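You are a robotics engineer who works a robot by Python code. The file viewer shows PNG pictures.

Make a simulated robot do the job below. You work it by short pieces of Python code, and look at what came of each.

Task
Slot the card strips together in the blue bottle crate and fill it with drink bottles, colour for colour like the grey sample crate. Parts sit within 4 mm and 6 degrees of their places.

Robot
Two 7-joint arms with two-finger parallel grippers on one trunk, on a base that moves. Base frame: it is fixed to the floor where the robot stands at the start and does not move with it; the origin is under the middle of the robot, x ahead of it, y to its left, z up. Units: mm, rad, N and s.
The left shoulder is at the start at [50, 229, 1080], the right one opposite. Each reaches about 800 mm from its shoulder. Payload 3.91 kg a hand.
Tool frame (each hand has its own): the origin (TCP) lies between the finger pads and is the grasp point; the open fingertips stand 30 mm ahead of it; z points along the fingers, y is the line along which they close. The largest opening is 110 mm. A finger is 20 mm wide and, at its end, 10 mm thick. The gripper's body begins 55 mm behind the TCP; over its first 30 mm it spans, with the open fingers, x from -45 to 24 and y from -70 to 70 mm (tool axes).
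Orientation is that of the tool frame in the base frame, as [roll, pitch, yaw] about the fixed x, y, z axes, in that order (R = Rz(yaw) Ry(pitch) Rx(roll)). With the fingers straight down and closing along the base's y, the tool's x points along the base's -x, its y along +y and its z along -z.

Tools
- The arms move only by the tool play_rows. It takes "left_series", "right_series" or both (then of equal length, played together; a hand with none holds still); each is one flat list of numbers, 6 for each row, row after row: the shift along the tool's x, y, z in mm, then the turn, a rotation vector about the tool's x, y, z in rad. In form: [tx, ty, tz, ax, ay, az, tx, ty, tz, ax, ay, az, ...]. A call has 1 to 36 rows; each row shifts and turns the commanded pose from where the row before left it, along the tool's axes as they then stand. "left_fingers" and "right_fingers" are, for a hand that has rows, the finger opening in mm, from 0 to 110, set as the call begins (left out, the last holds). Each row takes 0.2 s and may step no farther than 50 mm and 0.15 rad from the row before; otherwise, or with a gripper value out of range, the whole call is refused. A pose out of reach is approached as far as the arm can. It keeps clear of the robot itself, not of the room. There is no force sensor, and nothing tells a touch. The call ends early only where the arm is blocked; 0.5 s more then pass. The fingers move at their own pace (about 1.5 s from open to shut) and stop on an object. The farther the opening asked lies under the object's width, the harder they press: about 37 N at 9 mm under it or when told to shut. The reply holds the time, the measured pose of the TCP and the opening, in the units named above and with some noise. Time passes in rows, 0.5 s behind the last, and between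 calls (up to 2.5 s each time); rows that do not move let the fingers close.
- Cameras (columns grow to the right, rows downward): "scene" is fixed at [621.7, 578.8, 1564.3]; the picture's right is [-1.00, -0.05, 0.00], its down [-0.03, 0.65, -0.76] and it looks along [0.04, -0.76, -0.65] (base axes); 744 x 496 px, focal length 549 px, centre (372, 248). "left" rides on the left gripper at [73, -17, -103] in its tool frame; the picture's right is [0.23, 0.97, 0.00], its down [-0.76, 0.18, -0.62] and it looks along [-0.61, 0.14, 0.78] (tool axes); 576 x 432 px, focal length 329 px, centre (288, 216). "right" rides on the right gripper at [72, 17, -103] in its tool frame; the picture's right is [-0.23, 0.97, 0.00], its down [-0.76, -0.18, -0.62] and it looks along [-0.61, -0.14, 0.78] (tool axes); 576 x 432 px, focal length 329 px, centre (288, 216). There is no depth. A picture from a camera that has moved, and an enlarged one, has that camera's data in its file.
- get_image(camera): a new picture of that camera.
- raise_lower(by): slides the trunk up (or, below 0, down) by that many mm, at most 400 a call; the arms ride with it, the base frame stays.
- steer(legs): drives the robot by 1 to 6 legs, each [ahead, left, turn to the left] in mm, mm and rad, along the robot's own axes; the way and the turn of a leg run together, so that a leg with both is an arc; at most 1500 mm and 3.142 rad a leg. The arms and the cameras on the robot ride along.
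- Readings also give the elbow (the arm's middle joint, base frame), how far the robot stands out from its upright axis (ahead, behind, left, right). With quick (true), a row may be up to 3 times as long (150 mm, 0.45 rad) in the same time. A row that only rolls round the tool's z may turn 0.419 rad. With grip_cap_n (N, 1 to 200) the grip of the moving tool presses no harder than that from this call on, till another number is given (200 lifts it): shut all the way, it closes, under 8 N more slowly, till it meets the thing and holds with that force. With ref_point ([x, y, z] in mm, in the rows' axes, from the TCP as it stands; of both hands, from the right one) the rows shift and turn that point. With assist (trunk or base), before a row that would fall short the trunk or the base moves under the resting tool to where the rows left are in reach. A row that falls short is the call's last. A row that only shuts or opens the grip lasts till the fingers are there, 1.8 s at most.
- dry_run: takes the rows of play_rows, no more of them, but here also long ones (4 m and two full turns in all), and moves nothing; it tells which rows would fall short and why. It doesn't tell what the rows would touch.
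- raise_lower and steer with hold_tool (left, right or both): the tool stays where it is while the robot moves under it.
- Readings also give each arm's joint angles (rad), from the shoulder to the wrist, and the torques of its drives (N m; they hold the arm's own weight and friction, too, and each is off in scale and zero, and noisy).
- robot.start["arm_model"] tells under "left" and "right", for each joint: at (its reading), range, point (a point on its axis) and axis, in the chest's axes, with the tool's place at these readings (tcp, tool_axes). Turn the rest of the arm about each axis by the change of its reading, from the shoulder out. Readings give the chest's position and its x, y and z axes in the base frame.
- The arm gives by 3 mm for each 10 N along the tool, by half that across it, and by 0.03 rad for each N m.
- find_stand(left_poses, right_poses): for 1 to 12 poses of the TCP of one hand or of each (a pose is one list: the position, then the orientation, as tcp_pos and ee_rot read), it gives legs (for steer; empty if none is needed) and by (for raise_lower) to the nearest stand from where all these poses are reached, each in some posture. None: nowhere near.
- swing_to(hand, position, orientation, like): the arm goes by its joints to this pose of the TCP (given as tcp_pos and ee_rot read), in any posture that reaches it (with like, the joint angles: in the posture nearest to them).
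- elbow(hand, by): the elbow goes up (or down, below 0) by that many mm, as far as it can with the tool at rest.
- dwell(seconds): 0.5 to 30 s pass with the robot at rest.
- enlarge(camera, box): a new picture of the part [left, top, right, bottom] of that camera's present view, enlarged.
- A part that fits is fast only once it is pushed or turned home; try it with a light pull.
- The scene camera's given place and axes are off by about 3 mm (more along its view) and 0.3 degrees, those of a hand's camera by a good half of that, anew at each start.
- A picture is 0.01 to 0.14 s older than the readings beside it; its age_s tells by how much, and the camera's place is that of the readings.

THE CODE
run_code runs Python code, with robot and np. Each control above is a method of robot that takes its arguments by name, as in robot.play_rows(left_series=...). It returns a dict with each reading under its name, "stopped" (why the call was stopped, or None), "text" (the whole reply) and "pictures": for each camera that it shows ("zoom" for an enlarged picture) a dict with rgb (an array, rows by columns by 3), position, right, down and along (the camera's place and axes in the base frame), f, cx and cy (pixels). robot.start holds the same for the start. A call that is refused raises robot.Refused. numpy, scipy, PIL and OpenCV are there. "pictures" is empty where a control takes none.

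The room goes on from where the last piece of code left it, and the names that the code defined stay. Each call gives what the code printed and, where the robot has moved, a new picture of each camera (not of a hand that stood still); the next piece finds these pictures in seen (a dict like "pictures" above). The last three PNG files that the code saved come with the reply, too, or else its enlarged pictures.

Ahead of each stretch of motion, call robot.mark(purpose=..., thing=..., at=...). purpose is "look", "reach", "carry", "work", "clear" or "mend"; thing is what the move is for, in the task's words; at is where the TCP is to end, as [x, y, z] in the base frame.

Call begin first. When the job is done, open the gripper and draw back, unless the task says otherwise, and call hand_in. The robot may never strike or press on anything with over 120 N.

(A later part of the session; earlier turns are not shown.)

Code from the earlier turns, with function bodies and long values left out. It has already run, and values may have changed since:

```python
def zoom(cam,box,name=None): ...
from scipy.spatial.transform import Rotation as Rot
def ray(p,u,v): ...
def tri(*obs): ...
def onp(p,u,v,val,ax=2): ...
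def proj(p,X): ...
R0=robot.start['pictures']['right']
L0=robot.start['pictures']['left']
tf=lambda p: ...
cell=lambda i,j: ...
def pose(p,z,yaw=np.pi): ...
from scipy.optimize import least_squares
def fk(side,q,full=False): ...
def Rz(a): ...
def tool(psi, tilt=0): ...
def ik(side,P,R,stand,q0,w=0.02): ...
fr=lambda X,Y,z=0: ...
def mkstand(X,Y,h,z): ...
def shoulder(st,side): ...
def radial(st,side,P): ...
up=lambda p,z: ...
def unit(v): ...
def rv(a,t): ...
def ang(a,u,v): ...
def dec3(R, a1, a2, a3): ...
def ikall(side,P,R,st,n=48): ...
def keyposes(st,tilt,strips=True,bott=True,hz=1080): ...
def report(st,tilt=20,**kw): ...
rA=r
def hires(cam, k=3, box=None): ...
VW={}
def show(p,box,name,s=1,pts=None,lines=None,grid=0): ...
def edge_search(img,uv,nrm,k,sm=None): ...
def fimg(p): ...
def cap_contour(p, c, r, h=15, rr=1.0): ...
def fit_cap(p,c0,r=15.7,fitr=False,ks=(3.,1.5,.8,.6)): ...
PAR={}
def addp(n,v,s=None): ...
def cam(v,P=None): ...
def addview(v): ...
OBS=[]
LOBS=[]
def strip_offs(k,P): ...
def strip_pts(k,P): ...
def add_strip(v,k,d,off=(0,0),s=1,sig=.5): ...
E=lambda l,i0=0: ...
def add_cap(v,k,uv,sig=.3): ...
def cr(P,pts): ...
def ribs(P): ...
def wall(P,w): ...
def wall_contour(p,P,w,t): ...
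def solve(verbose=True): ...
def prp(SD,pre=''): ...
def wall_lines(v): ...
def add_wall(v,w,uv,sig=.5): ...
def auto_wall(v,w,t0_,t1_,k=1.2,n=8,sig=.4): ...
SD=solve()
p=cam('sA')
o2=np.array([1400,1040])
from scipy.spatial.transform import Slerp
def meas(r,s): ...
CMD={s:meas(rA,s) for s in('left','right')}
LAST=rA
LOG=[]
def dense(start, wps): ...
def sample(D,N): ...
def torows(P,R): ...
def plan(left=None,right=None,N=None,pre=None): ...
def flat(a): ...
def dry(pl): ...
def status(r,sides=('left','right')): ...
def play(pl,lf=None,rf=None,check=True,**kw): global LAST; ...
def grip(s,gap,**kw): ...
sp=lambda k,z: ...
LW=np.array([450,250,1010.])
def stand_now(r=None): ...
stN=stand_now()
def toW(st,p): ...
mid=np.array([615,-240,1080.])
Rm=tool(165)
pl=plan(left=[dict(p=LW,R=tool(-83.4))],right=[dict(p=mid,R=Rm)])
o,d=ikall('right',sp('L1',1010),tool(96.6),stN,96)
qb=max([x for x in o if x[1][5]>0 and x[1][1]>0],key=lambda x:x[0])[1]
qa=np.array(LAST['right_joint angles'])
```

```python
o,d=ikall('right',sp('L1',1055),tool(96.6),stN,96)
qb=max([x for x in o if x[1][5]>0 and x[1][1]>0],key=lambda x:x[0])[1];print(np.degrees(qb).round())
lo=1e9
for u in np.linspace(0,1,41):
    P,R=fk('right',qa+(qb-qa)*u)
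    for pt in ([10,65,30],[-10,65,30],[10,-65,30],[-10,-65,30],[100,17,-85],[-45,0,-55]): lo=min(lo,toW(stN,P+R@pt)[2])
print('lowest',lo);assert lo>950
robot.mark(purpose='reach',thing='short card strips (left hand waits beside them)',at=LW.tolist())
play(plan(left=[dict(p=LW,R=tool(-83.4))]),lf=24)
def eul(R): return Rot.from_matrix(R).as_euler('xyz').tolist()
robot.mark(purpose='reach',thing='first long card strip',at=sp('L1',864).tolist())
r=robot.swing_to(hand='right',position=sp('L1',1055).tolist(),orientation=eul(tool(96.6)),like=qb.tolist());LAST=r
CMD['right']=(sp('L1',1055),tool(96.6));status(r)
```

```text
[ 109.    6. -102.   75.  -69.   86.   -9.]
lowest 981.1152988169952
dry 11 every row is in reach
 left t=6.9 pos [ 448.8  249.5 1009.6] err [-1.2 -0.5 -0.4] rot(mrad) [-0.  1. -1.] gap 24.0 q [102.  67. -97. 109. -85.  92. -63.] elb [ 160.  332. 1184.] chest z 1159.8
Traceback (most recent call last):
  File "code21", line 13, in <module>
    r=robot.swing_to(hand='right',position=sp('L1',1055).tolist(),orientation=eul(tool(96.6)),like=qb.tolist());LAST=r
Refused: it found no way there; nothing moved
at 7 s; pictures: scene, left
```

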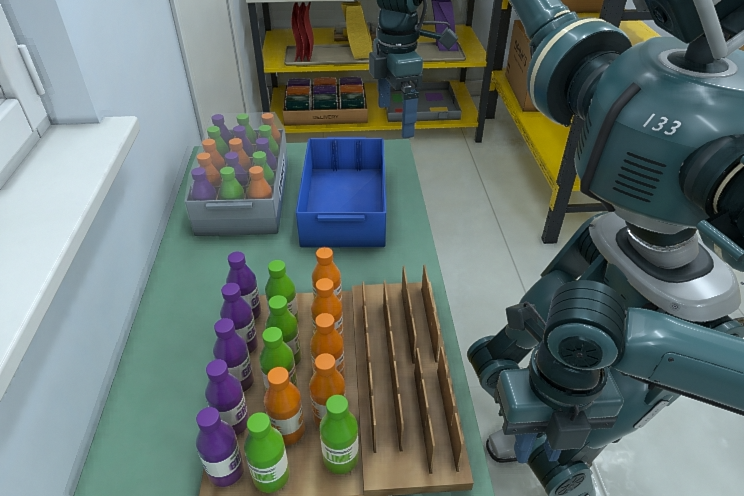

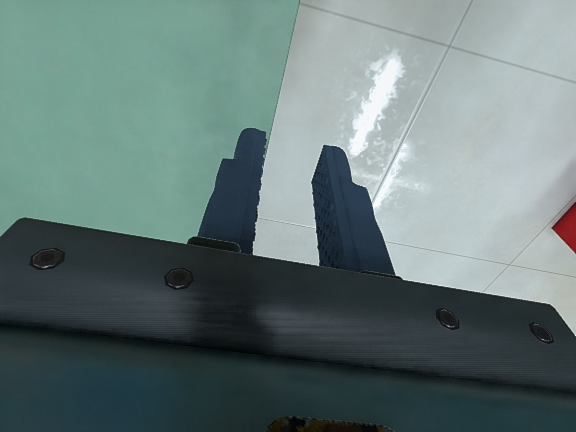

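```python
qa=np.array(LAST['right_joint angles'])
def swingcheck(qa,qb,st,side='right'):
    A=toW(st,fk(side,qa)[0]);Z=toW(st,fk(side,qb)[0]);lo=1e9;dev=0;zl=1e9;lo2=1e9
    for u in np.linspace(0,1,41):
        P,R=fk(side,qa+(qb-qa)*u);W=toW(st,P);zl=min(zl,W[2])
        t=np.clip((W-A)@(Z-A)/((Z-A)@(Z-A)),0,1);dev=max(dev,np.linalg.norm(W-A-t*(Z-A)))
        for pt in ([10,65,30],[-10,65,30],[10,-65,30],[-10,-65,30],[100,17,-85],[-45,0,-55]): lo=min(lo,toW(st,P+R@pt)[2])
    return dict(sink=round(min(A[2],Z[2])-zl),dev=round(dev),lowest=round(lo))
for y in (-10,-100):
  for z in (1000,1020,1040,1055):
    P=sp('L1',z)+[0,y+10,0]
    o,d=ikall('right',P,tool(96.6),stN,48)
    for x in o:
        if x[1][5]>0 and x[1][1]>0 and x[0]>22: print(y,z,round(x[0]),np.degrees(x[1]).round(),swingcheck(qa,x[1],stN))
```

```text
-10 1000 22 [ 118.    0. -125.   77.  -52.   67.  -15.] {'sink': 9, 'dev': 128, 'lowest': 943}
-10 1000 26 [ 114.    3. -118.   77.  -59.   71.  -12.] {'sink': 8, 'dev': 135, 'lowest': 944}
-10 1000 28 [ 110.    5. -112.   77.  -66.   75.  -10.] {'sink': 11, 'dev': 141, 'lowest': 944}
-10 1000 29 [ 105.    6. -106.   77.  -72.   80.   -8.] {'sink': 18, 'dev': 148, 'lowest': 940}
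-10 1000 30 [ 101.    7. -100.   77.  -78.   85.   -7.] {'sink': 25, 'dev': 155, 'lowest': 933}
-10 1000 26 [ 96.   8. -93.  77. -84.  89.  -6.] {'sink': 32, 'dev': 163, 'lowest': 925}
-10 1020 23 [ 120.    0. -124.   77.  -50.   69.  -16.] {'sink': 11, 'dev': 125, 'lowest': 961}
-10 1020 26 [ 116.    3. -118.   77.  -57.   73.  -13.] {'sink': 11, 'dev': 131, 'lowest': 962}
-10 1020 28 [ 112.    5. -112.   77.  -63.   77.  -11.] {'sink': 17, 'dev': 137, 'lowest': 961}
-10 1020 29 [ 108.    6. -106.   77.  -70.   81.   -9.] {'sink': 24, 'dev': 144, 'lowest': 957}
-10 1020 29 [103.   7. -99.  77. -76.  86.  -7.] {'sink': 31, 'dev': 150, 'lowest': 950}
-10 1020 25 [ 98.   8. -93.  77. -81.  90.  -7.] {'sink': 38, 'dev': 157, 'lowest': 942}
-10 1040 23 [ 122.    0. -124.   76.  -48.   71.  -17.] {'sink': 13, 'dev': 123, 'lowest': 979}
-10 1040 26 [ 118.    3. -118.   76.  -55.   74.  -14.] {'sink': 19, 'dev': 129, 'lowest': 980}
-10 1040 28 [ 114.    5. -112.   76.  -61.   78.  -12.] {'sink': 25, 'dev': 134, 'lowest': 979}
-10 1040 29 [ 110.    6. -106.   76.  -67.   83.  -10.] {'sink': 31, 'dev': 140, 'lowest': 973}
-10 1040 28 [105.   7. -99.  76. -73.  87.  -8.] {'sink': 38, 'dev': 146, 'lowest': 966}
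-10 1040 23 [101.   7. -93.  76. -79.  92.  -7.] {'sink': 44, 'dev': 152, 'lowest': 958}
-10 1055 23 [ 124.    0. -124.   75.  -46.   72.  -18.] {'sink': 21, 'dev': 121, 'lowest': 991}
-10 1055 26 [ 120.    3. -118.   75.  -53.   76.  -15.] {'sink': 26, 'dev': 127, 'lowest': 993}
-10 1055 27 [ 116.    4. -112.   75.  -60.   80.  -13.] {'sink': 32, 'dev': 133, 'lowest': 991}
-10 1055 29 [ 112.    6. -105.   75.  -66.   84.  -10.] {'sink': 38, 'dev': 139, 'lowest': 985}
-10 1055 27 [107.   7. -99.  75. -72.  88.  -9.] {'sink': 44, 'dev': 144, 'lowest': 977}
-10 1055 23 [103.   7. -92.  75. -78.  92.  -7.] {'sink': 50, 'dev': 150, 'lowest': 969}
-100 1000 27 [ 118.   19. -120.   97.  -64.   69.   -9.] {'sink': 3, 'dev': 119, 'lowest': 956}
-100 1000 34 [ 113.   21. -113.   97.  -70.   74.   -7.] {'sink': 3, 'dev': 126, 'lowest': 956}
-100 1000 36 [ 107.   23. -106.   97.  -75.   79.   -5.] {'sink': 3, 'dev': 131, 'lowest': 954}
-100 1000 30 [101.  24. -99.  97. -80.  85.  -4.] {'sink': 9, 'dev': 137, 'lowest': 949}
-100 1000 24 [ 95.  25. -91.  97. -85.  91.  -3.] {'sink': 15, 'dev': 143, 'lowest': 943}
-100 1020 27 [ 120.   19. -120.   96.  -62.   70.  -11.] {'sink': 4, 'dev': 116, 'lowest': 974}
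-100 1020 34 [ 115.   21. -113.   96.  -68.   75.   -8.] {'sink': 4, 'dev': 122, 'lowest': 974}
-100 1020 34 [ 110.   23. -106.   96.  -73.   81.   -6.] {'sink': 7, 'dev': 128, 'lowest': 972}
-100 1020 29 [104.  24. -98.  96. -78.  86.  -5.] {'sink': 14, 'dev': 133, 'lowest': 967}
-100 1020 23 [ 98.  25. -91.  96. -83.  92.  -4.] {'sink': 20, 'dev': 138, 'lowest': 960}
-100 1040 27 [ 123.   19. -120.   96.  -59.   72.  -12.] {'sink': 6, 'dev': 114, 'lowest': 992}
-100 1040 34 [ 118.   21. -113.   96.  -65.   77.   -9.] {'sink': 8, 'dev': 119, 'lowest': 992}
-100 1040 33 [ 112.   23. -106.   96.  -70.   82.   -7.] {'sink': 14, 'dev': 124, 'lowest': 989}
-100 1040 28 [106.  24. -98.  96. -75.  87.  -5.] {'sink': 20, 'dev': 130, 'lowest': 983}
-100 1040 22 [100.  24. -90.  96. -80.  93.  -4.] {'sink': 26, 'dev': 135, 'lowest': 976}
-100 1055 28 [ 125.   19. -119.   95.  -57.   73.  -13.] {'sink': 8, 'dev': 113, 'lowest': 1005}
-100 1055 34 [ 119.   21. -113.   95.  -63.   78.  -10.] {'sink': 14, 'dev': 118, 'lowest': 1005}
-100 1055 32 [ 114.   23. -105.   95.  -68.   83.   -8.] {'sink': 19, 'dev': 123, 'lowest': 1001}
-100 1055 27 [108.  24. -98.  95. -74.  88.  -6.] {'sink': 25, 'dev': 128, 'lowest': 995}
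at 7 s; pictures: none, as the robot has not moved
```

```python
robot.mark(purpose='reach',thing='first long card strip',at=sp('L1',864).tolist())
done=False
for y,z in ((-100,1035),(-160,1035),(-220,1050)):
    P=sp('L1',z)+[0,y+10,0]
    o,d=ikall('right',P,tool(96.6),stN,96)
    o=[x for x in o if x[1][5]>0 and 0<x[1][1]<1.4 and x[1][2]<0]
    qb=min(o,key=lambda x:abs(x[1][2]+np.radians(112)))[1];c=swingcheck(qa,qb,stN);print(P,np.degrees(qb).round(),c)
    assert c['lowest']>960
    try:
        r=robot.swing_to(hand='right',position=P.tolist(),orientation=eul(tool(96.6)),like=qb.tolist());LAST=r
        CMD['right']=(P,tool(96.6));status(r);done=True;break
    except robot.Refused as e: print('refused',e)
```

```text
[ 611.3 -100.5 1035. ] [ 117.   21. -113.   96.  -66.   76.   -9.] {'sink': 6, 'dev': 120, 'lowest': 987}
refused it found no way there; nothing moved
[ 611.3 -160.5 1035. ] [ 117.   33. -111.  106.  -70.   79.   -9.] {'sink': 5, 'dev': 119, 'lowest': 989}
refused it found no way there; nothing moved
[ 611.3 -220.5 1050. ] [ 122.   44. -113.  113.  -69.   81.  -13.] {'sink': 10, 'dev': 119, 'lowest': 1003}
 left t=11.9 pos [ 448.9  249.2 1009.8] err [-1.1 -0.8 -0.2] rot(mrad) [-2.  0. -3.] gap 24.0 q [102.  67. -97. 109. -84.  92. -63.] elb [ 160.  332. 1184.] chest z 1159.4
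 right t=11.9 pos [ 612.  -219.5 1049.4] err [ 0.7  1.  -0.6] rot(mrad) [ 1.  2. -1.] gap 110.0 q [ 119.   44. -110.  113.  -70.   83.  -12.] elb [ 567. -518. 1270.] chest z 1159.4
at 12 s; pictures: scene, right
```

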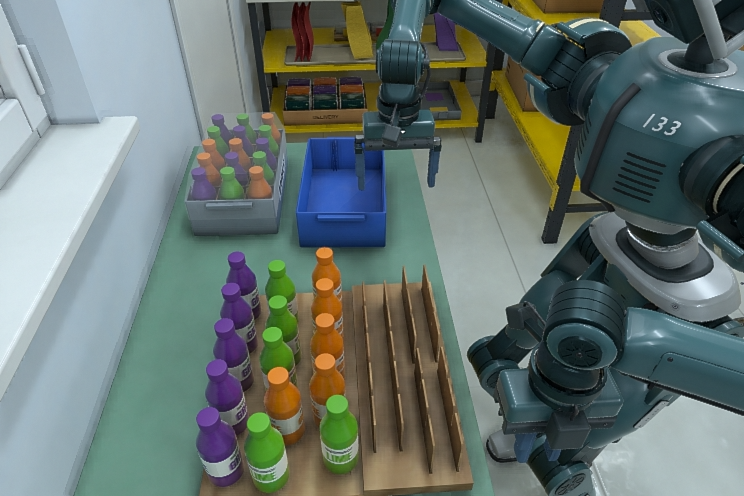

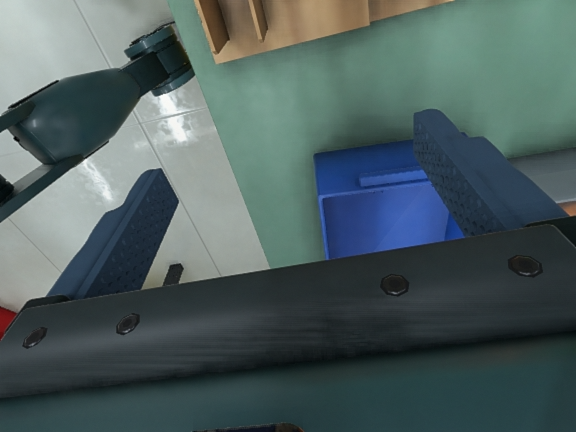

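```python
VW['rB']=hires('right',4,[100,0,576,300]);addview('rB')
show(VW['rB'],[1200,520,1900,1060],'a.png',1.5,lines=wall_lines('rB'))
show(VW['rB'],[440,0,1000,420],'b.png',1.5)
play(plan(right=[dict(p=sp('L1',990),b=70,R=tool(96.6)),dict(p=sp('L1',900))]),rf=24)
VW['rC']=hires('right',4,[0,0,576,300]);addview('rC')
def strip_lines(v,ks):
    p=cam(v);out=[]
    for k in ks:
        X=strip_pts(k,PAR)
        for i in range(0,len(X),2):
            if ((X[i:i+2]-p['position'])@p['along']).min()>20: out.append(proj(p,X[i:i+2]))
    return out
show(VW['rC'],[400,0,2304,1100],'c.png',.9,lines=strip_lines('rC',['L1','L2','S3','S4']))
```

```text
dry 8 every row is in reach
 right t=14.0 pos [610.5  -9.6 901.1] err [-0.8  0.9  1.1] rot(mrad) [-3. -2. -3.] gap 24.4 q [  97.    4. -113.   76.  -77.   70.   -7.] elb [ 588. -296. 1190.] chest z 1159.5
at 14 s; pictures: scene, right, a.png, b.png, c.png
```

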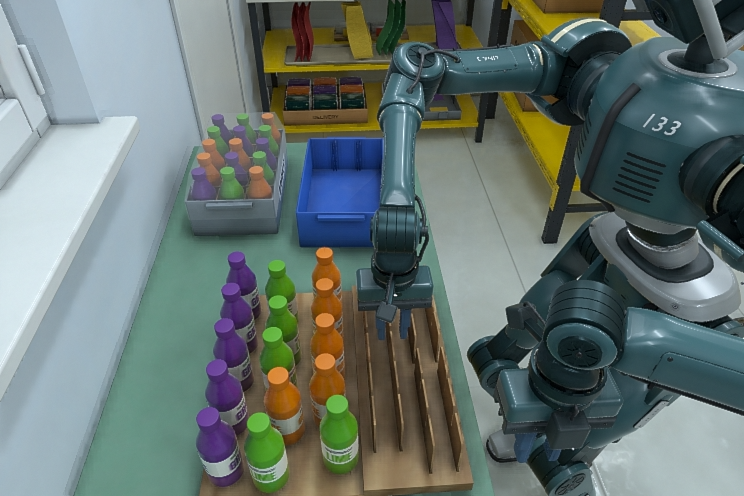

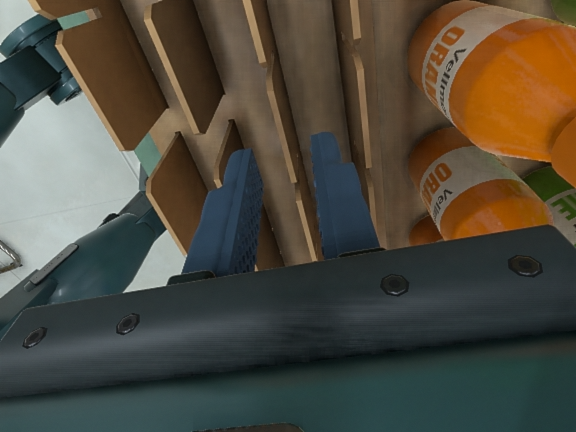

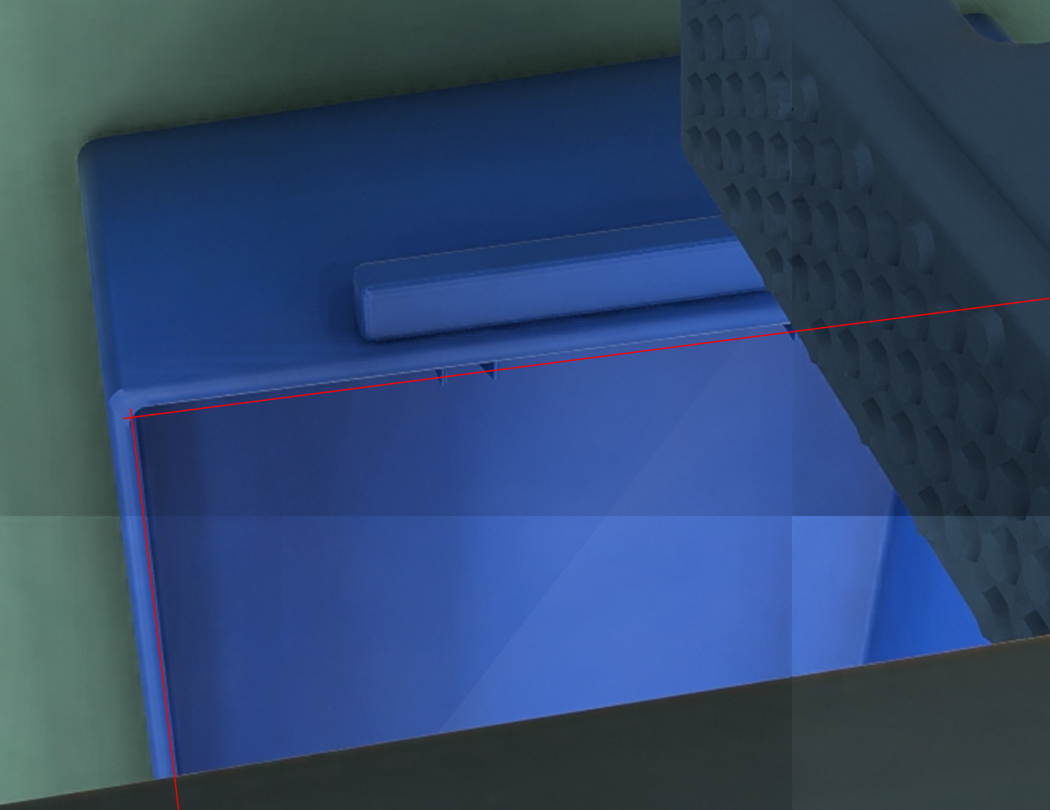

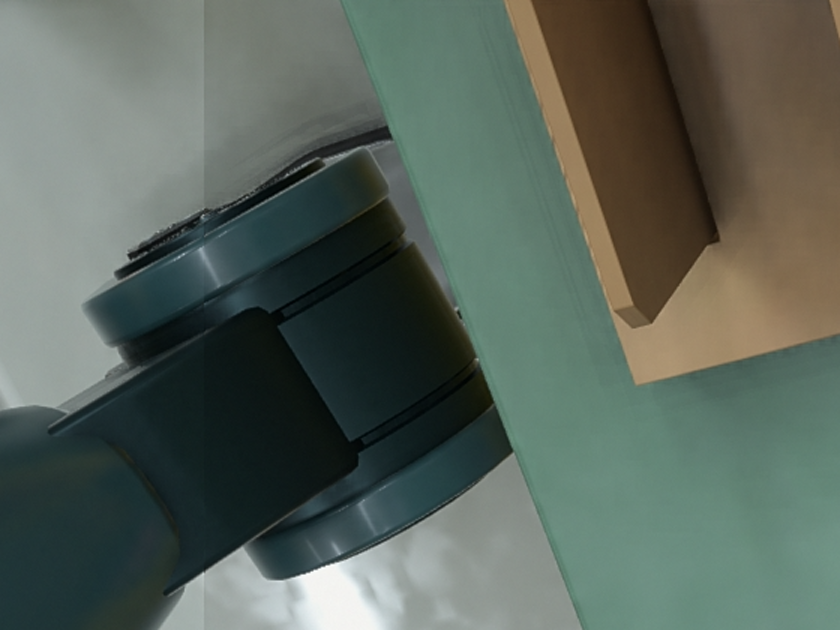

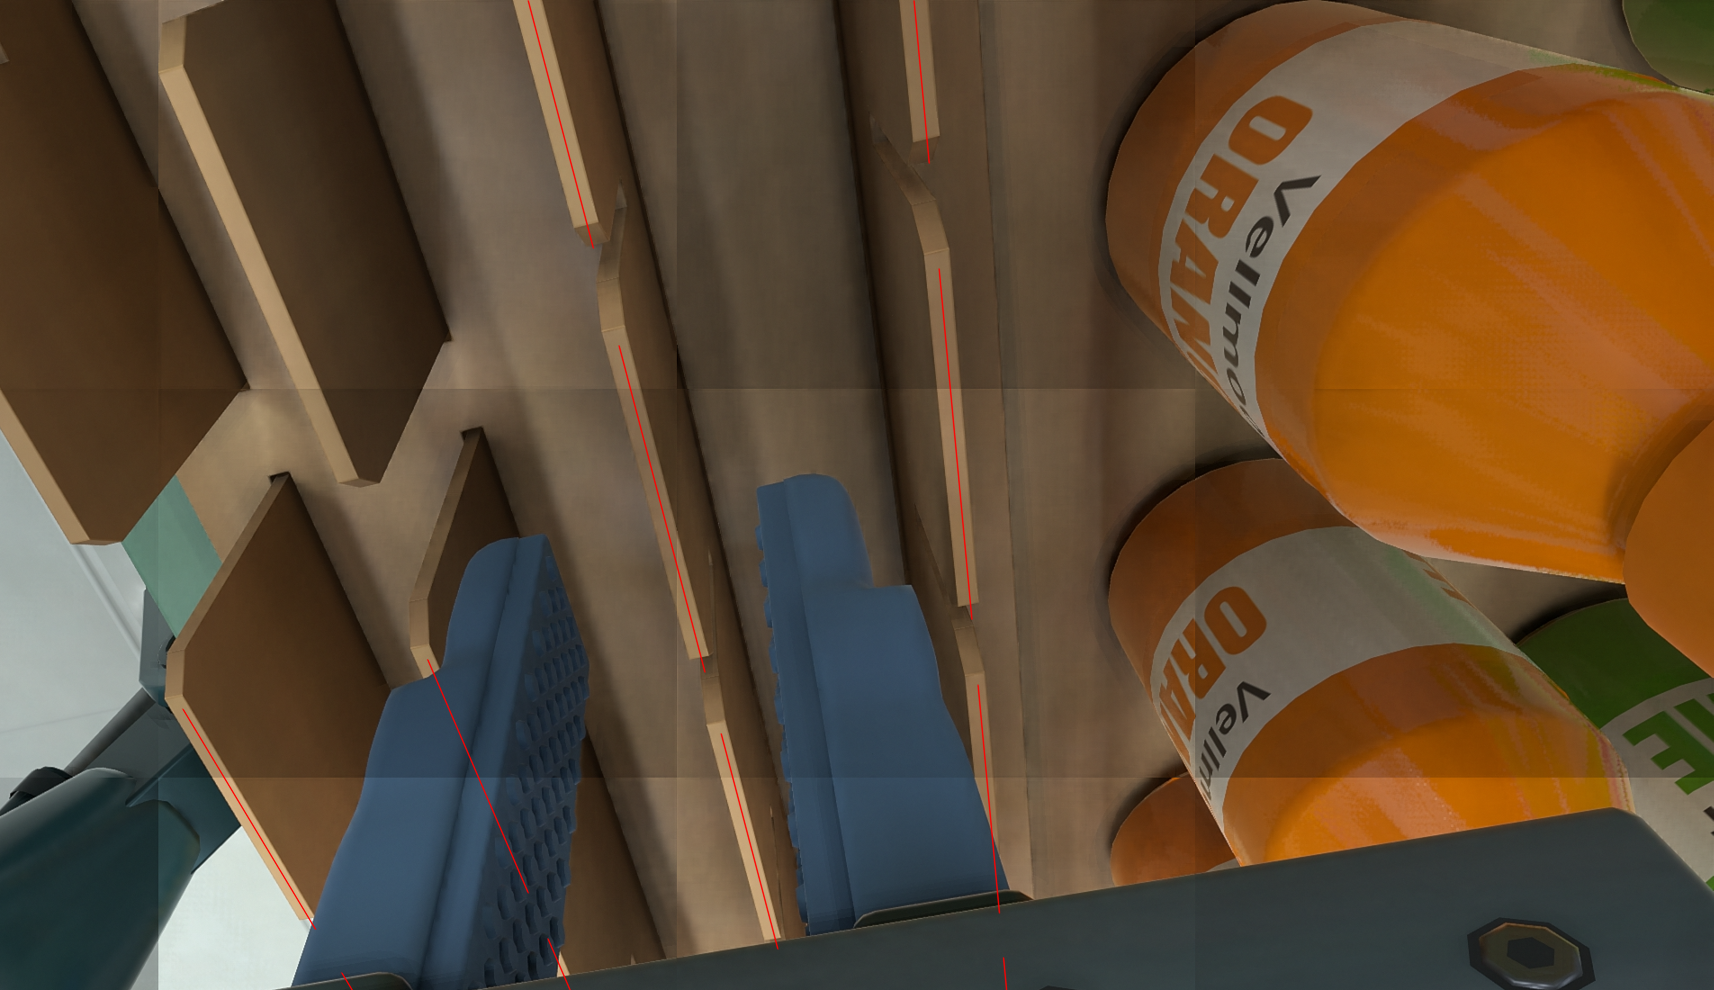

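```python
of=(400,0)
add_strip('rC','L1',{6:(587,225),5:(614,329),4:(699,657),3:(716,724)},of,.9,.3)
add_strip('rC','L2',{6:(926,139),5:(937,252),4:(968,604),3:(976,675)},of,.9,.3)
add_strip('rC','S2',{1:(172,69),0:(349,481)},of,.9,.3);add_strip('rC','S1',{0:(79,543)},of,.9,.3)
add_strip('rC','S4',{5:(423,649)},of,.9,.3);add_strip('rC','S3',{5:(174,697),4:(306,918)},of,.9,.3)
add_strip('rB','S3',{0:(624,307)},(440,0),1.5,.4)
add_wall('rB','y+',np.array([(200,400),(480,363),(760,327)])/1.5+(1200,520),.4);add_wall('rB','x-',np.array([(137,430),(156,600),(175,770)])/1.5+(1200,520),.4)
# camera in tool frame (nominal)
def cam_in_tool(p,r,s):
    P,R=meas(r,s);return R.T@(p['position']-P),R.T@np.stack([p['right'],p['down'],p['along']],1)
NOM={}
for s,l in(('right',[(R0,robot.start),(VW['rA'],rA),(VW['rC'],LAST)]),('left',[(L0,robot.start),(VW['lA'],rA)])):
    x=[cam_in_tool(p,r,s) for p,r in l];NOM[s]=(np.mean([a for a,b in x],0),Rot.from_matrix([b for a,b in x]).mean().as_matrix());print([a for a,b in x])
def toolview(s,k=4,rgb=None):
    o,R=NOM[s];return dict(position=o,right=R[:,0],down=R[:,1],along=R[:,2],f=329.35*k,cx=288.*k,cy=216.*k,cam=s,rgb=rgb)
VW['rT']=toolview('right');VW['lT']=toolview('left')
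addp('tip',[10,0,30],[1,1,1])
def add_tip(v,gap,sgn,uv): OBS.append((v,lambda P:np.array([[P['tip'][0],sgn*(gap/2+P['tip'][1]),P['tip'][2]]]),np.array([uv],float),.3,'tip'))
add_tip('rT',110,1,(1655,452));add_tip('rT',110,-1,(645,673));add_tip('rT',24.2,-1,np.array([545,535])/.9+of);add_tip('rT',24.2,1,np.array([759,487])/.9+of)
add_tip('lT',110,-1,(646,433));add_tip('lT',110,1,(1661,660))
SD=solve();prp(SD,'c');prp(SD,'s');prp(SD,'tip');prp(SD,'v_')
```

```text
[array([  71.6,   17. , -103.3]), array([  71.8,   15.5, -102.9]), array([  71.8,   19.1, -101.9])]
[array([  72.4,  -18.3, -102.3]), array([  72.6,  -16.3, -102.9])]
lA/L2:0.51 lA/L1:0.69 lA/S2:0.57 lA/S1:0.27 rA/S4:0.23 rA/L1:0.23 rA/L2:0.20 sA/L2:0.13 sA/L1:0.14 sA/S4:0.20 sA/S3:0.22 sA/S2:0.22 sA/S1:0.20 z7/S1:0.26 z7/S2:0.28 z7/L1:0.68 z7/L2:0.38 z9/S3:0.28 z9/S4:0.24 sA/P0:0.00 sA/P1:0.00 sA/P2:0.00 sA/P3:0.00 sA/P4:0.00 sA/G0:0.00 sA/G1:0.00 sA/G2:0.03 sA/O4:0.00 sA/G3:0.00 sA/O0:0.01 sA/O1:0.00 sA/O2:0.09 sA/O3:0.04 sA/G4:0.03 lA/O2:0.07 lA/O3:0.03 lA/G4:0.03 lA/G2:0.03 rA/O0:0.01 rA/ribs:0.18 zc/ribs:0.13 rC/L1:0.18 rC/L2:0.18 rC/S2:0.10 rC/S1:0.06 rC/S4:0.18 rC/S3:0.19 rB/S3:0.26 rT/tip:0.15 rT/tip:0.19 rT/tip:0.08 rT/tip:0.15 lT/tip:0.16 lT/tip:0.15 rA/wx-:0.09 rA/wx+:0.07 rA/wy-:0.05 rA/wy+:0.02 sA/wy-:0.13 sA/wy+:0.12 sA/wx+:0.11 rB/wy+:0.08 rB/wx-:0.18
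c_scene [ 2.27 -0.82  1.83  0.64  1.51  0.79] +- [1.44 1.24 1.64 1.03 1.4  1.56]
c_left [-0.28  1.86  2.85 -1.15 -0.37 -2.2 ] +- [0.42 0.73 0.86 2.11 2.   1.56]
c_right [ 0.48 -0.2   2.42  1.74  0.18  0.76] +- [0.32 0.71 0.84 1.86 1.45 1.3 ]
capz [915.87] +- [1.03]
crate [ 735.16 -510.17    2.64] +- [0.76 0.9  0.1 ]
cdim [765.3  858.    94.78 156.51 147.39   3.56   1.61] +- [1.47 1.16 0.25 0.4  0.75 0.2  0.26]
sdim [850.57  62.17   6.03 149.08  86.7 ] +- [1.05 0.12 0.06 0.3  0.17]
s_L1 [611.79  -9.46   6.59] +- [0.45 0.44 0.1 ]
s_L2 [651.57  -4.85   6.64] +- [0.46 0.46 0.1 ]
s_S1 [520.69  81.02   6.46] +- [0.52 0.51 0.15]
s_S2 [560.47  85.53   6.65] +- [0.51 0.52 0.14]
s_S3 [ 543.44 -117.96    6.46] +- [0.46 0.43 0.16]
s_S4 [ 583.4  -113.71    6.42] +- [0.44 0.41 0.15]
tip [ 9.32  1.   30.06] +- [0.53 0.24 0.83]
v_lA [-0.02 -0.01 -0.24  0.06 -0.18 -0.33] +- [0.47 0.49 0.49 1.07 1.06 1.07]
v_rA [ 0.5   0.23  0.02 -0.15  0.36  0.57] +- [0.49 0.47 0.48 1.05 0.99 0.97]
v_z7 [ 0.36  0.08  0.02 -0.13  0.31  0.32] +- [0.48 0.48 0.55 1.08 1.08 1.15]
v_z9 [-0.09 -0.4   0.09  0.57 -0.26 -0.24] +- [0.5  0.48 0.58 1.06 1.06 1.17]
v_rB [-0.02  0.07  0.4  -0.16 -0.15  0.04] +- [0.48 0.49 0.54 1.1  1.06 1.09]
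v_rC [ 0.47  0.35  0.12 -0.23  0.65 -0.46] +- [0.43 0.46 0.45 1.14 1.12 1.07]
at 14 s; pictures: none, as the robot has not moved
```

```python
def cT(p): return np.array(p['position']),np.stack([p['right'],p['down'],p['along']],1)
def rel(a,b): return a[1].T@(b[0]-a[0]),Rot.from_matrix(a[1].T@b[1]).as_rotvec()*1e3
print(rel(cT(R0),cT(L0)));print(rel(cT(VW['rA']),cT(VW['lA'])))
print(rel(meas(robot.start,'right'),meas(robot.start,'left')));print(rel(meas(rA,'right'),meas(rA,'left')))
pl_=robot.get_image(camera='left')['pictures']['left']
with np.printoptions(precision=2):
  for s,p,c in(('right',VW['rB'],(np.array([611.3,-220.5,1050]),tool(96.6))),('right',VW['rC'],CMD['right']),('left',pl_,CMD['left'])):
    o,Rr=cT(p);print(s,c[1].T@(o-c[0]),(c[1].T@Rr).T.ravel()*100)
  print(robot.start['arm_model']['right']['tcp'],R0['position'],L0['position'])
```

```text
(array([335.3,  14.2,  -0.7]), array([   2.6,  284.6, -359.2]))
(array([336.8,  14.5,  -1.7]), array([  -0. ,  285.2, -358.8]))
(array([-87.4, 359.7, -11. ]), array([-1.2, -1. , -1.2]))
(array([-86.9, 357.8, -10.8]), array([-2.2, -1. ,  0. ]))
right [  72.58   18.26 -103.6 ] [-22.59  97.41   0.03 -76.18 -17.64 -62.33 -60.72 -14.1   78.19]
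right [  73.04   18.45 -102.8 ] [-22.8   97.36  -0.14 -76.07 -17.9  -62.4  -60.78 -14.12  78.15]
left [  74.34  -16.06 -101.8 ] [ 22.58  97.41   0.08 -76.28  17.73 -62.19 -60.59  13.99  78.31]
[376.1, -266.4, -36.8] [ 304.3 -249.9 1146.1] [ 390.7   74.3 1155.7]
at 14 s; pictures: none, as the robot has not moved
```

```python
az=np.radians(13.13);el=np.radians(38.53)
for s,g in(('right',1),('left',-1)):
    al=np.array([-np.sin(el)*np.cos(az),-g*np.sin(el)*np.sin(az),np.cos(el)]);ri=np.array([-g*np.sin(az),np.cos(az),0]);dn=np.cross(al,ri)
    print(np.stack([ri,dn,al])*100-NOM[s][1].T*100)
    NOM[s]=(np.array([72.5,g*17,-102.8]),np.stack([ri,dn,al],1))
VW['rT']=toolview('right');VW['lT']=toolview('left')
SD=solve(False);prp(SD,'c');prp(SD,'s_L')
def true_tool(v):
    p=VW[v];R=np.stack([p['right'],p['down'],p['along']],1);e=PAR.get('v_'+v,np.zeros(6))
    R2=R@Rot.from_rotvec(e[3:]*1e-3).as_matrix();o=p['position']+R@e[:3];no,nR=NOM[p['cam']];Rt=R2@nR.T
    return o-Rt@no,Rt
P,R=true_tool('rC');print(P-CMD['right'][0],Rot.from_matrix(R@CMD['right'][1].T).as_rotvec()*1e3)
robot.mark(purpose='reach',thing='first long card strip',at=sp('L1',861).tolist())
play(plan(right=[dict(p=sp('L1',861),R=tool(96.6),v=20)]))
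r=grip('right',0)
VW['rD']=hires('right',4,[144,0,432,300]);addview('rD')
show(VW['rD'],[576,0,1728,1100],'a.png',1,lines=strip_lines('rD',['L1','L2']))
```

```text
[[-0.1 -0.   0.1]
 [-0.1 -0.1  0.1]
 [ 0.1 -0.1  0.1]]
[[-0.   0.  -0.2]
 [-0.  -0.1 -0. ]
 [ 0.   0.1 -0. ]]
c_scene [ 2.44 -0.95  2.78  0.74  1.24  0.66] +- [1.44 1.24 1.64 1.03 1.4  1.56]
c_left [-0.74  1.33  2.76 -1.98 -0.28 -2.54] +- [0.42 0.73 0.85 2.11 2.   1.56]
c_right [ 0.93  0.26  2.76  2.24 -0.18  0.32] +- [0.32 0.7  0.84 1.86 1.45 1.3 ]
capz [916.01] +- [1.03]
crate [ 735.31 -509.97    2.65] +- [0.76 0.9  0.1 ]
cdim [765.54 858.26  94.69 156.41 147.46   3.56   1.6 ] +- [1.47 1.16 0.25 0.4  0.75 0.2  0.26]
s_L1 [611.9   -9.79   6.61] +- [0.45 0.44 0.1 ]
s_L2 [651.64  -5.18   6.65] +- [0.46 0.46 0.1 ]
[1.7 0.2 0.3] [-1.7 -1.3 -0.1]
dry 4 every row is in reach
 right t=15.3 pos [612.4 -10.5 861.1] err [ 0.5 -0.7  0.1] rot(mrad) [-1. -2. -1.] gap 24.4 q [  93.    2. -116.   73.  -79.   66.   -8.] elb [ 586. -285. 1170.] chest z 1161.0
 right t=16.0 pos [612.1 -10.4 861.3] err [ 0.2 -0.6  0.3] rot(mrad) [-1.  1.  1.] gap 1.8 q [  93.    3. -116.   73.  -79.   66.   -8.] elb [ 586. -285. 1169.] chest z 1160.9
at 16 s; pictures: scene, right, a.png
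```

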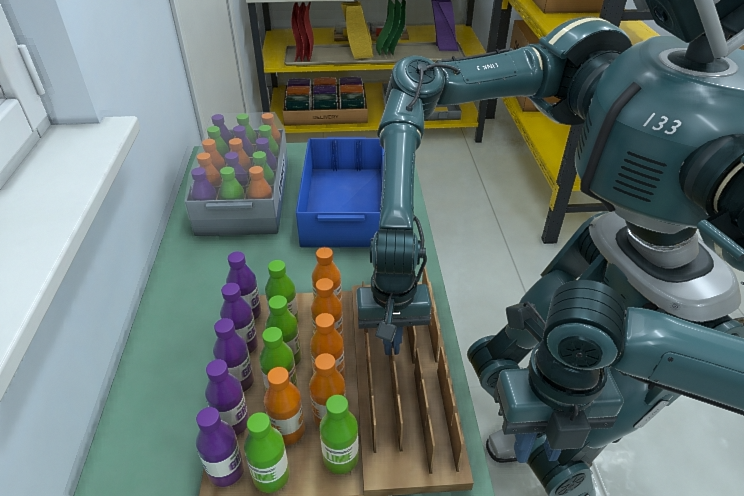

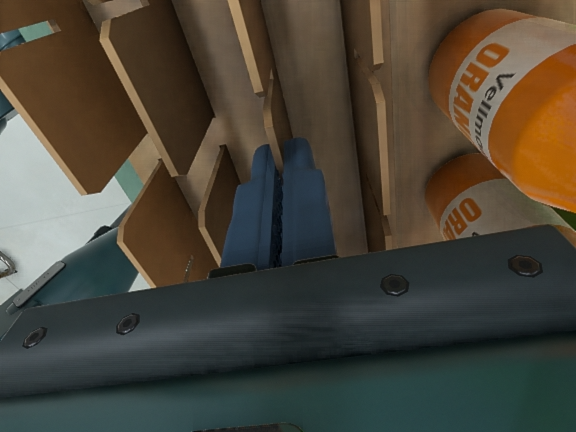

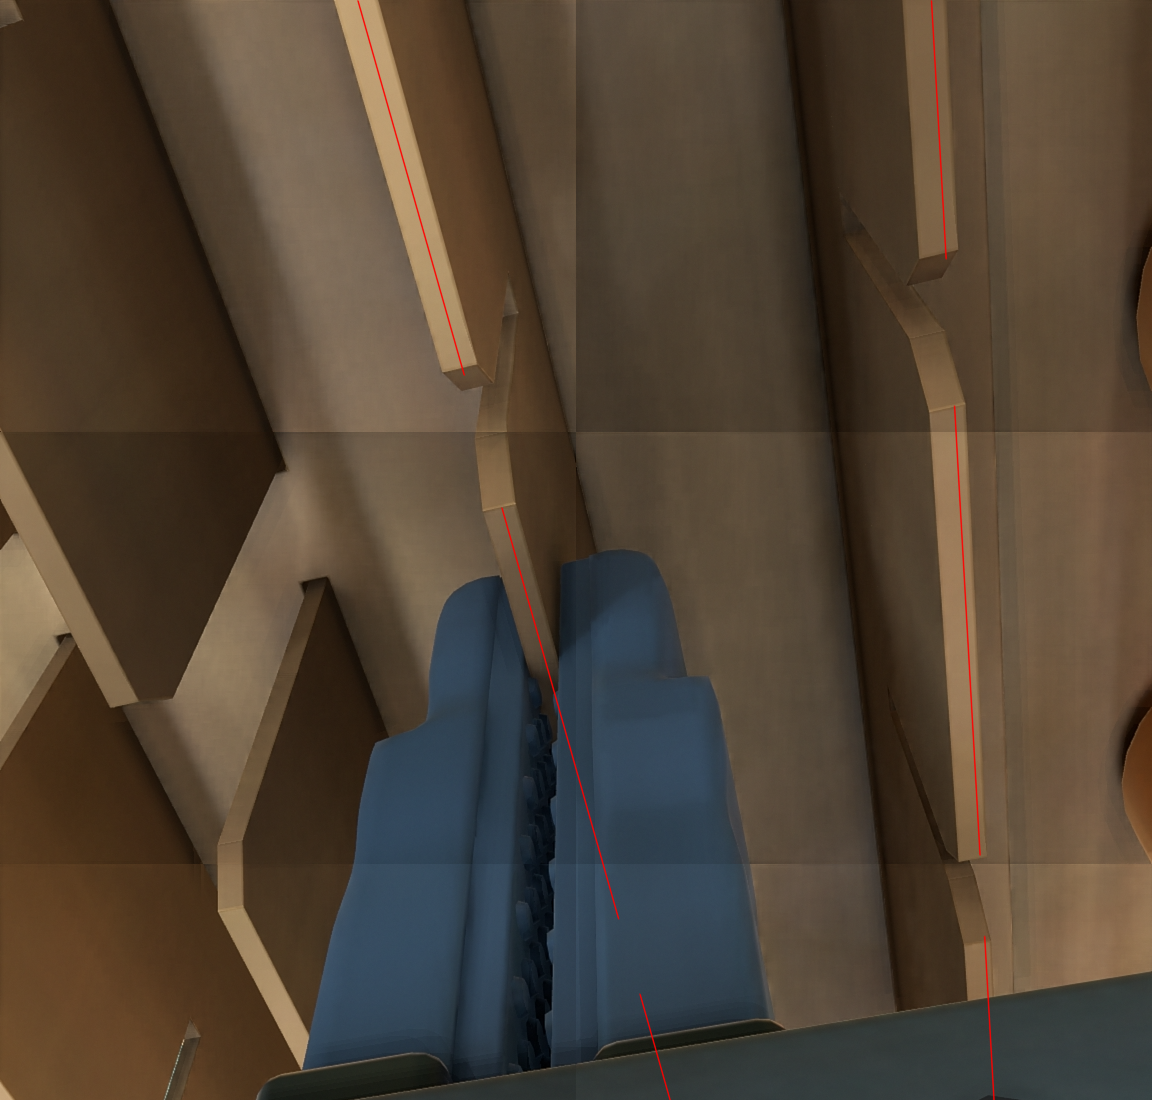

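```python
of=(576,0)
add_strip('rD','L2',{6:(938,254),5:(947,408),4:(971,858),3:(977,942)},of,1,.3)
add_strip('rD','S2',{0:(123,704)},of,1,.3);add_strip('rD','S4',{5:(231,909)},of,1,.3)
SD=solve(False);prp(SD,'c');prp(SD,'s_L')
def inhand(v,uv,off=(0,0),s=1,val=0,ax=1):
    p=cam('rT' if v=='right' else 'lT');return onp(p,*(np.array(uv)/s+off),val,ax)
print('in hand',inhand('right',(460,368),of),inhand('right',(499,507),of))
P,R=true_tool('rD');print('tool',P,P-CMD['right'][0],'strip centre in tool',R.T@(np.r_[PAR['s_L1'][:2],PAR['sdim'][0]]-P))
crp=lambda x,y,z:cr(PAR,[x,y,z])
cyaw=PAR['crate'][2]
robot.mark(purpose='carry',thing='first long card strip',at=crp(-31.1,0,861).tolist())
P0=CMD['right'][0]
pl=plan(right=[dict(p=up(P0,885),v=14,b=0,R=tool(96.6)),dict(p=up(P0,990),b=(40,60),R=tool(96.6)),dict(p=crp(-31.1,0,990),b=(60,15),R=tool(90+cyaw)),dict(p=crp(-31.1,0,972),v=25)])
print(pl['right'][0])
play(pl)
VW['rE']=hires('right',4,[0,0,576,300]);addview('rE')
show(VW['rE'],[400,0,2000,1200],'a.png',1,lines=wall_lines('rE'))
```

```text
c_scene [ 2.81 -1.27  3.11  0.5   1.11  0.3 ] +- [1.4  1.22 1.59 1.02 1.39 1.54]
c_left [-0.79  1.44  2.76 -1.65 -0.06 -2.55] +- [0.41 0.73 0.85 2.08 1.97 1.56]
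c_right [ 0.93  0.3   2.99  2.42  0.28 -0.13] +- [0.31 0.69 0.83 1.8  1.43 1.27]
capz [916.3] +- [1.01]
crate [ 735.08 -509.32    2.68] +- [0.74 0.86 0.1 ]
cdim [765.97 858.61  94.57 156.2  147.28   3.56   1.63] +- [1.43 1.13 0.24 0.38 0.74 0.2  0.26]
s_L1 [611.61  -9.72   6.63] +- [0.39 0.41 0.1 ]
s_L2 [651.33  -5.1    6.66] +- [0.39 0.43 0.1 ]
in hand [37.8  0.  10.5] [25.4  0.  10.3]
tool [612.7 -10.1 861.6] [ 0.8 -0.3  0.6] strip centre in tool [ 0.5 -1.  10.4]
[[ 611.9   -9.8  861. ]
 [ 611.9   -9.8  865.5]
 [ 611.9   -9.8  878. ]
 [ 611.9   -9.8  893.7]
 [ 611.9   -9.8  922.9]
 [ 612.4  -12.4  965.1]
 [ 618.9  -47.6  988.4]
 [ 626.9  -91.5  990. ]
 [ 635.  -135.4  990. ]
 [ 643.1 -179.4  990. ]
 [ 651.2 -223.4  990. ]
 [ 659.3 -267.3  990. ]
 [ 667.3 -311.3  990. ]
 [ 675.4 -355.3  990. ]
 [ 683.5 -399.2  990. ]
 [ 691.6 -443.2  990. ]
 [ 699.1 -484.1  988.4]
 [ 703.7 -509.1  979.7]
 [ 704.  -510.8  972. ]]
dry 18 every row is in reach
 right t=20.0 pos [ 704.6 -510.9  972. ] err [ 0.6 -0.1  0. ] rot(mrad) [-1.  3. -0.] gap 1.8 q [ 114.   85. -116.  100.  -88.   88.  -56.] elb [ 453. -670. 1170.] chest z 1161.2
at 20 s; pictures: scene, right, a.png
```

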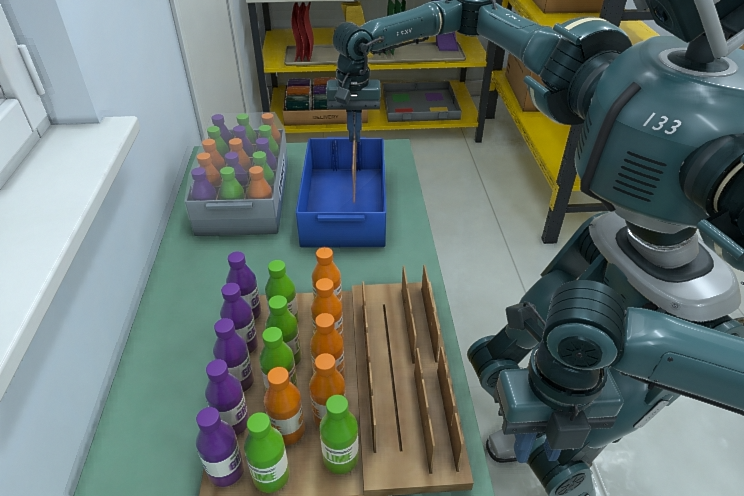

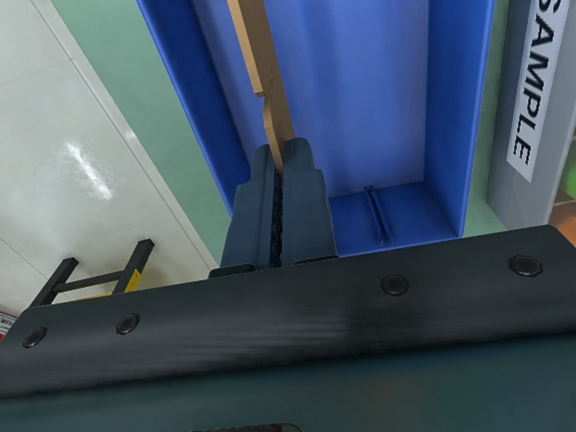

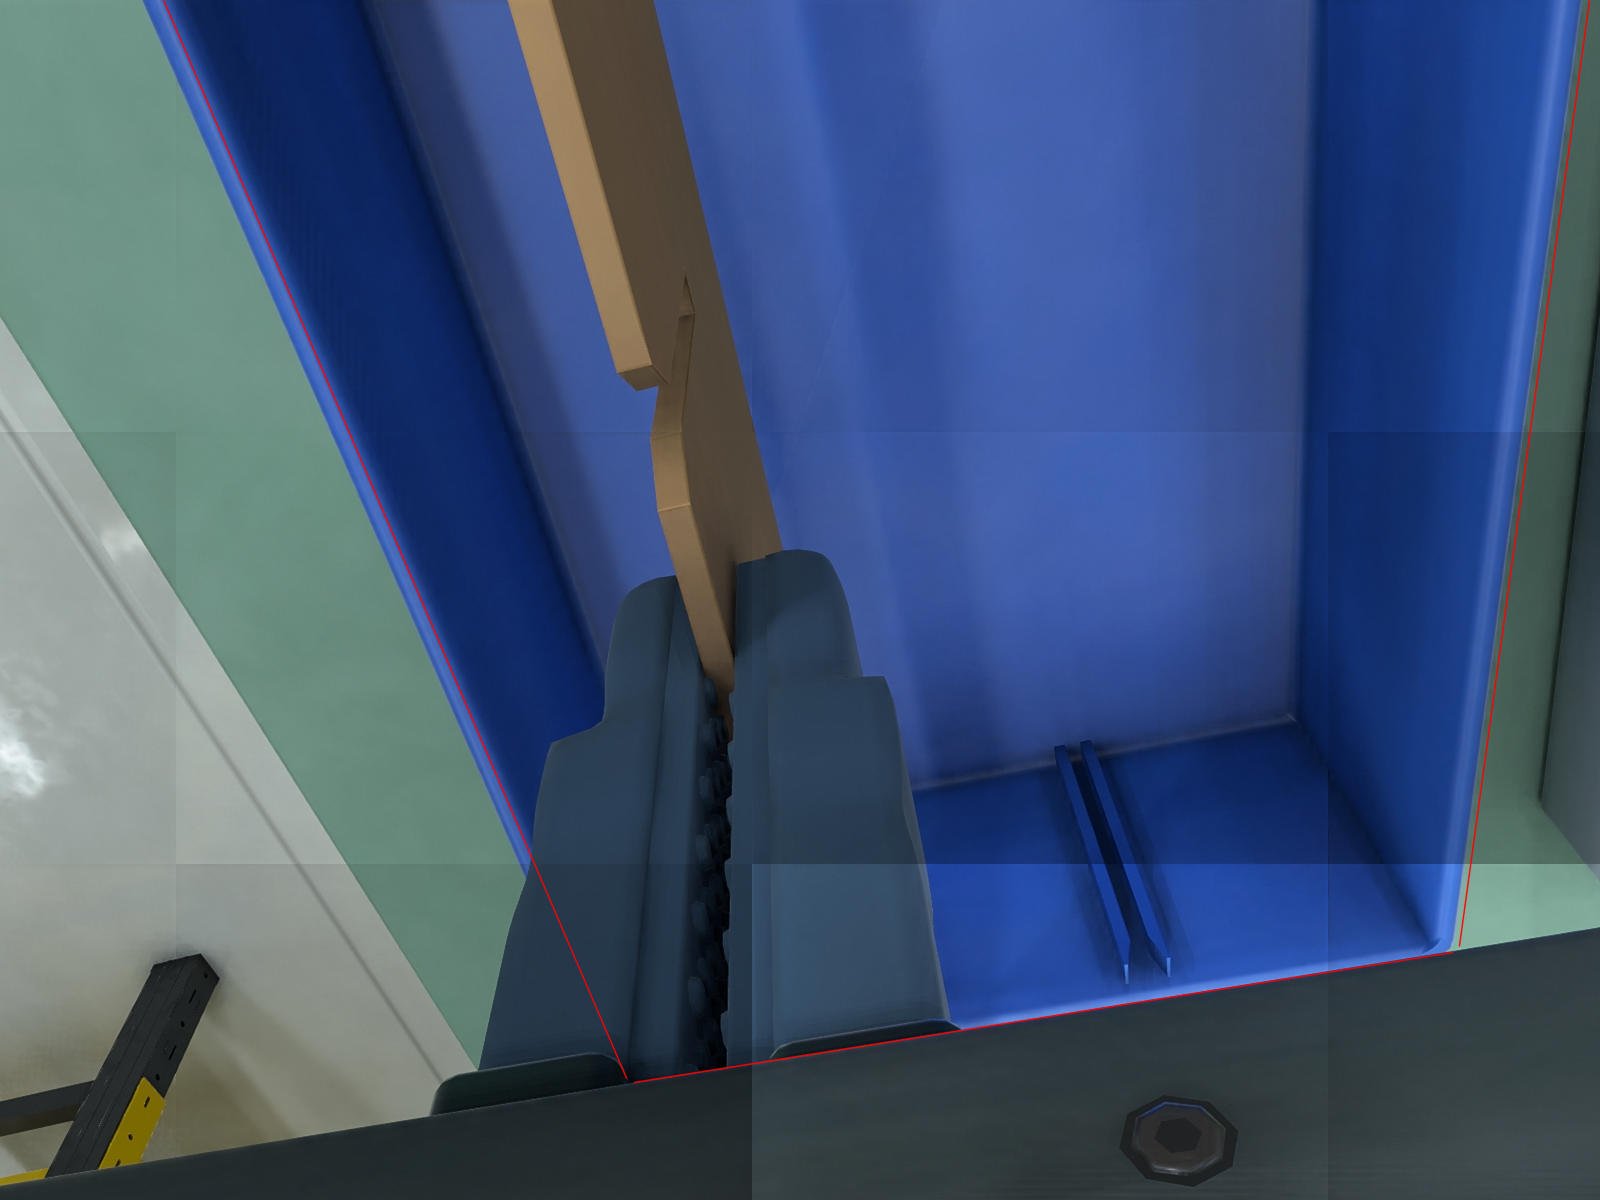

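```python
of=np.array((400,0))
add_wall('rE','x-',np.array([(145,2),(336,440),(526,875)])+of,.4);add_wall('rE','x+',np.array([(1581,2),(1522,440),(1452,940)])+of,.4)
OBS.append(('rE',lambda P:ribs(P)[2:],np.array([(1060,746),(1086,742)])+of,.4,'ribs'))
SD=solve(False)
auto_wall('rE','x-',.2,.65,k=.8,sig=.3);auto_wall('rE','x+',.05,.65,k=.8,sig=.3);auto_wall('rA','x-',.5,.95,k=1)
SD=solve();prp(SD,'c');prp(SD,'v_r')
P,R=true_tool('rE');print('tool err',P-CMD['right'][0],Rot.from_matrix(R@CMD['right'][1].T).as_rotvec()*1e3)
zs=zoom('scene',[300,130,420,225]);zs['cam']='scene';VW['zs']=zs
p=cam('zs')
def strip_outline(P,R,L=152.6,Ht=85,z0=10.4,x0=.4): return P+np.array([[x0-L,0,z0],[x0+L,0,z0],[x0+L,0,z0+Ht],[x0-L,0,z0+Ht],[x0-L,0,z0]])@R.T
show(zs,[150,0,600,496],'a.png',2.5,lines=[proj(p,strip_outline(P,R))]+wall_lines('zs'))
show(zs,[150,0,600,496],'b.png',2.5)
print('in hand',inhand('right',(635,368),of),inhand('right',(675,508),of),'bottom edge',inhand('right',(655,2),of,val=1.5),inhand('right',(780,545),of,val=1.5),'slot bottom',inhand('right',(694,316),of,val=1.5),inhand('right',(686,277),of,val=1.5))
pE=cam('rE');print('funnel tips',[Rz(np.radians(PAR['crate'][2])).T@(onp(pE,*(np.array(q)+of),z)-np.r_[PAR['crate'][:2],0]) for z in (848,853) for q in ((1126,966),(1168,959))])
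```

```text
rE x- off mm 0.37 good 0.96875 g 45.0
rE x+ off mm -0.26 good 0.875 g 33.0
rA x- off mm 0.09 good 1.0 g 17.0
lA/L2:0.52 lA/L1:0.71 lA/S2:0.58 lA/S1:0.28 rA/S4:0.20 rA/L1:0.21 rA/L2:0.17 sA/L2:0.12 sA/L1:0.14 sA/S4:0.18 sA/S3:0.20 sA/S2:0.20 sA/S1:0.19 z7/S1:0.26 z7/S2:0.26 z7/L1:0.68 z7/L2:0.39 z9/S3:0.27 z9/S4:0.21 sA/P0:0.00 sA/P1:0.00 sA/P2:0.00 sA/P3:0.00 sA/P4:0.00 sA/G0:0.00 sA/G1:0.00 sA/G2:0.03 sA/O4:0.00 sA/G3:0.00 sA/O0:0.04 sA/O1:0.00 sA/O2:0.08 sA/O3:0.03 sA/G4:0.03 lA/O2:0.07 lA/O3:0.02 lA/G4:0.03 lA/G2:0.03 rA/O0:0.03 rA/ribs:0.18 zc/ribs:0.12 rC/L1:0.17 rC/L2:0.16 rC/S2:0.12 rC/S1:0.07 rC/S4:0.24 rC/S3:0.19 rB/S3:0.14 rT/tip:0.15 rT/tip:0.18 rT/tip:0.07 rT/tip:0.17 lT/tip:0.17 lT/tip:0.26 rD/L2:0.14 rD/S2:0.18 rD/S4:0.13 rE/ribs:0.08 rA/wx+:0.02 rA/wy-:0.10 rA/wy+:0.10 sA/wy-:0.19 sA/wy+:0.20 sA/wx+:0.14 rB/wy+:0.07 rB/wx-:0.20 rE/wx-:0.11 rE/wx+:0.18 rA/wx-:0.03
c_scene [ 1.9  -1.15  3.18  0.9   2.36  1.23] +- [1.34 1.19 1.52 0.97 1.24 1.46]
c_left [-0.72  1.39  2.64 -2.04 -0.62 -1.77] +- [0.41 0.72 0.84 2.08 1.95 1.49]
c_right [ 1.01  0.21  2.94  2.16 -0.19  0.51] +- [0.3  0.68 0.82 1.55 1.31 1.13]
capz [916.56] +- [1.]
crate [ 733.96 -508.85    2.59] +- [0.52 0.66 0.09]
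cdim [767.24 859.39  94.57 156.04 146.89   3.55   1.9 ] +- [1.27 1.05 0.22 0.33 0.64 0.16 0.23]
v_rA [ 0.61 -0.   -0.43  0.31  0.22  0.87] +- [0.48 0.45 0.44 1.04 0.94 0.93]
v_rB [-0.53  0.03  0.24 -0.09 -0.92  0.15] +- [0.44 0.45 0.53 1.06 1.03 1.09]
v_rC [-0.12  0.66 -0.43 -0.42  0.13 -0.43] +- [0.37 0.38 0.39 1.13 1.11 1.06]
v_rD [ 0.73  0.02  0.84 -0.07  0.6  -0.23] +- [0.37 0.39 0.42 1.17 1.15 1.13]
v_rE [ 0.68 -0.59  0.39  0.21  0.91 -0.14] +- [0.49 0.49 0.53 1.1  1.07 1.11]
tool err [2.4 0.1 1.6] [-3.2  1.4  0.9]
in hand [37.9  0.  10.4] [25.3  0.  10.6] bottom edge [55.5  1.5 97.6] [-17.7   1.5  92.8] slot bottom [29.9  1.5 51.3] [33.6  1.5 53.1]
funnel tips [array([  27.5, -155. ,  848. ]), array([  37.2, -154.9,  848. ]), array([  26.7, -150. ,  853. ]), array([  36.1, -150. ,  853. ])]
at 20 s; pictures: a.png, b.png
```

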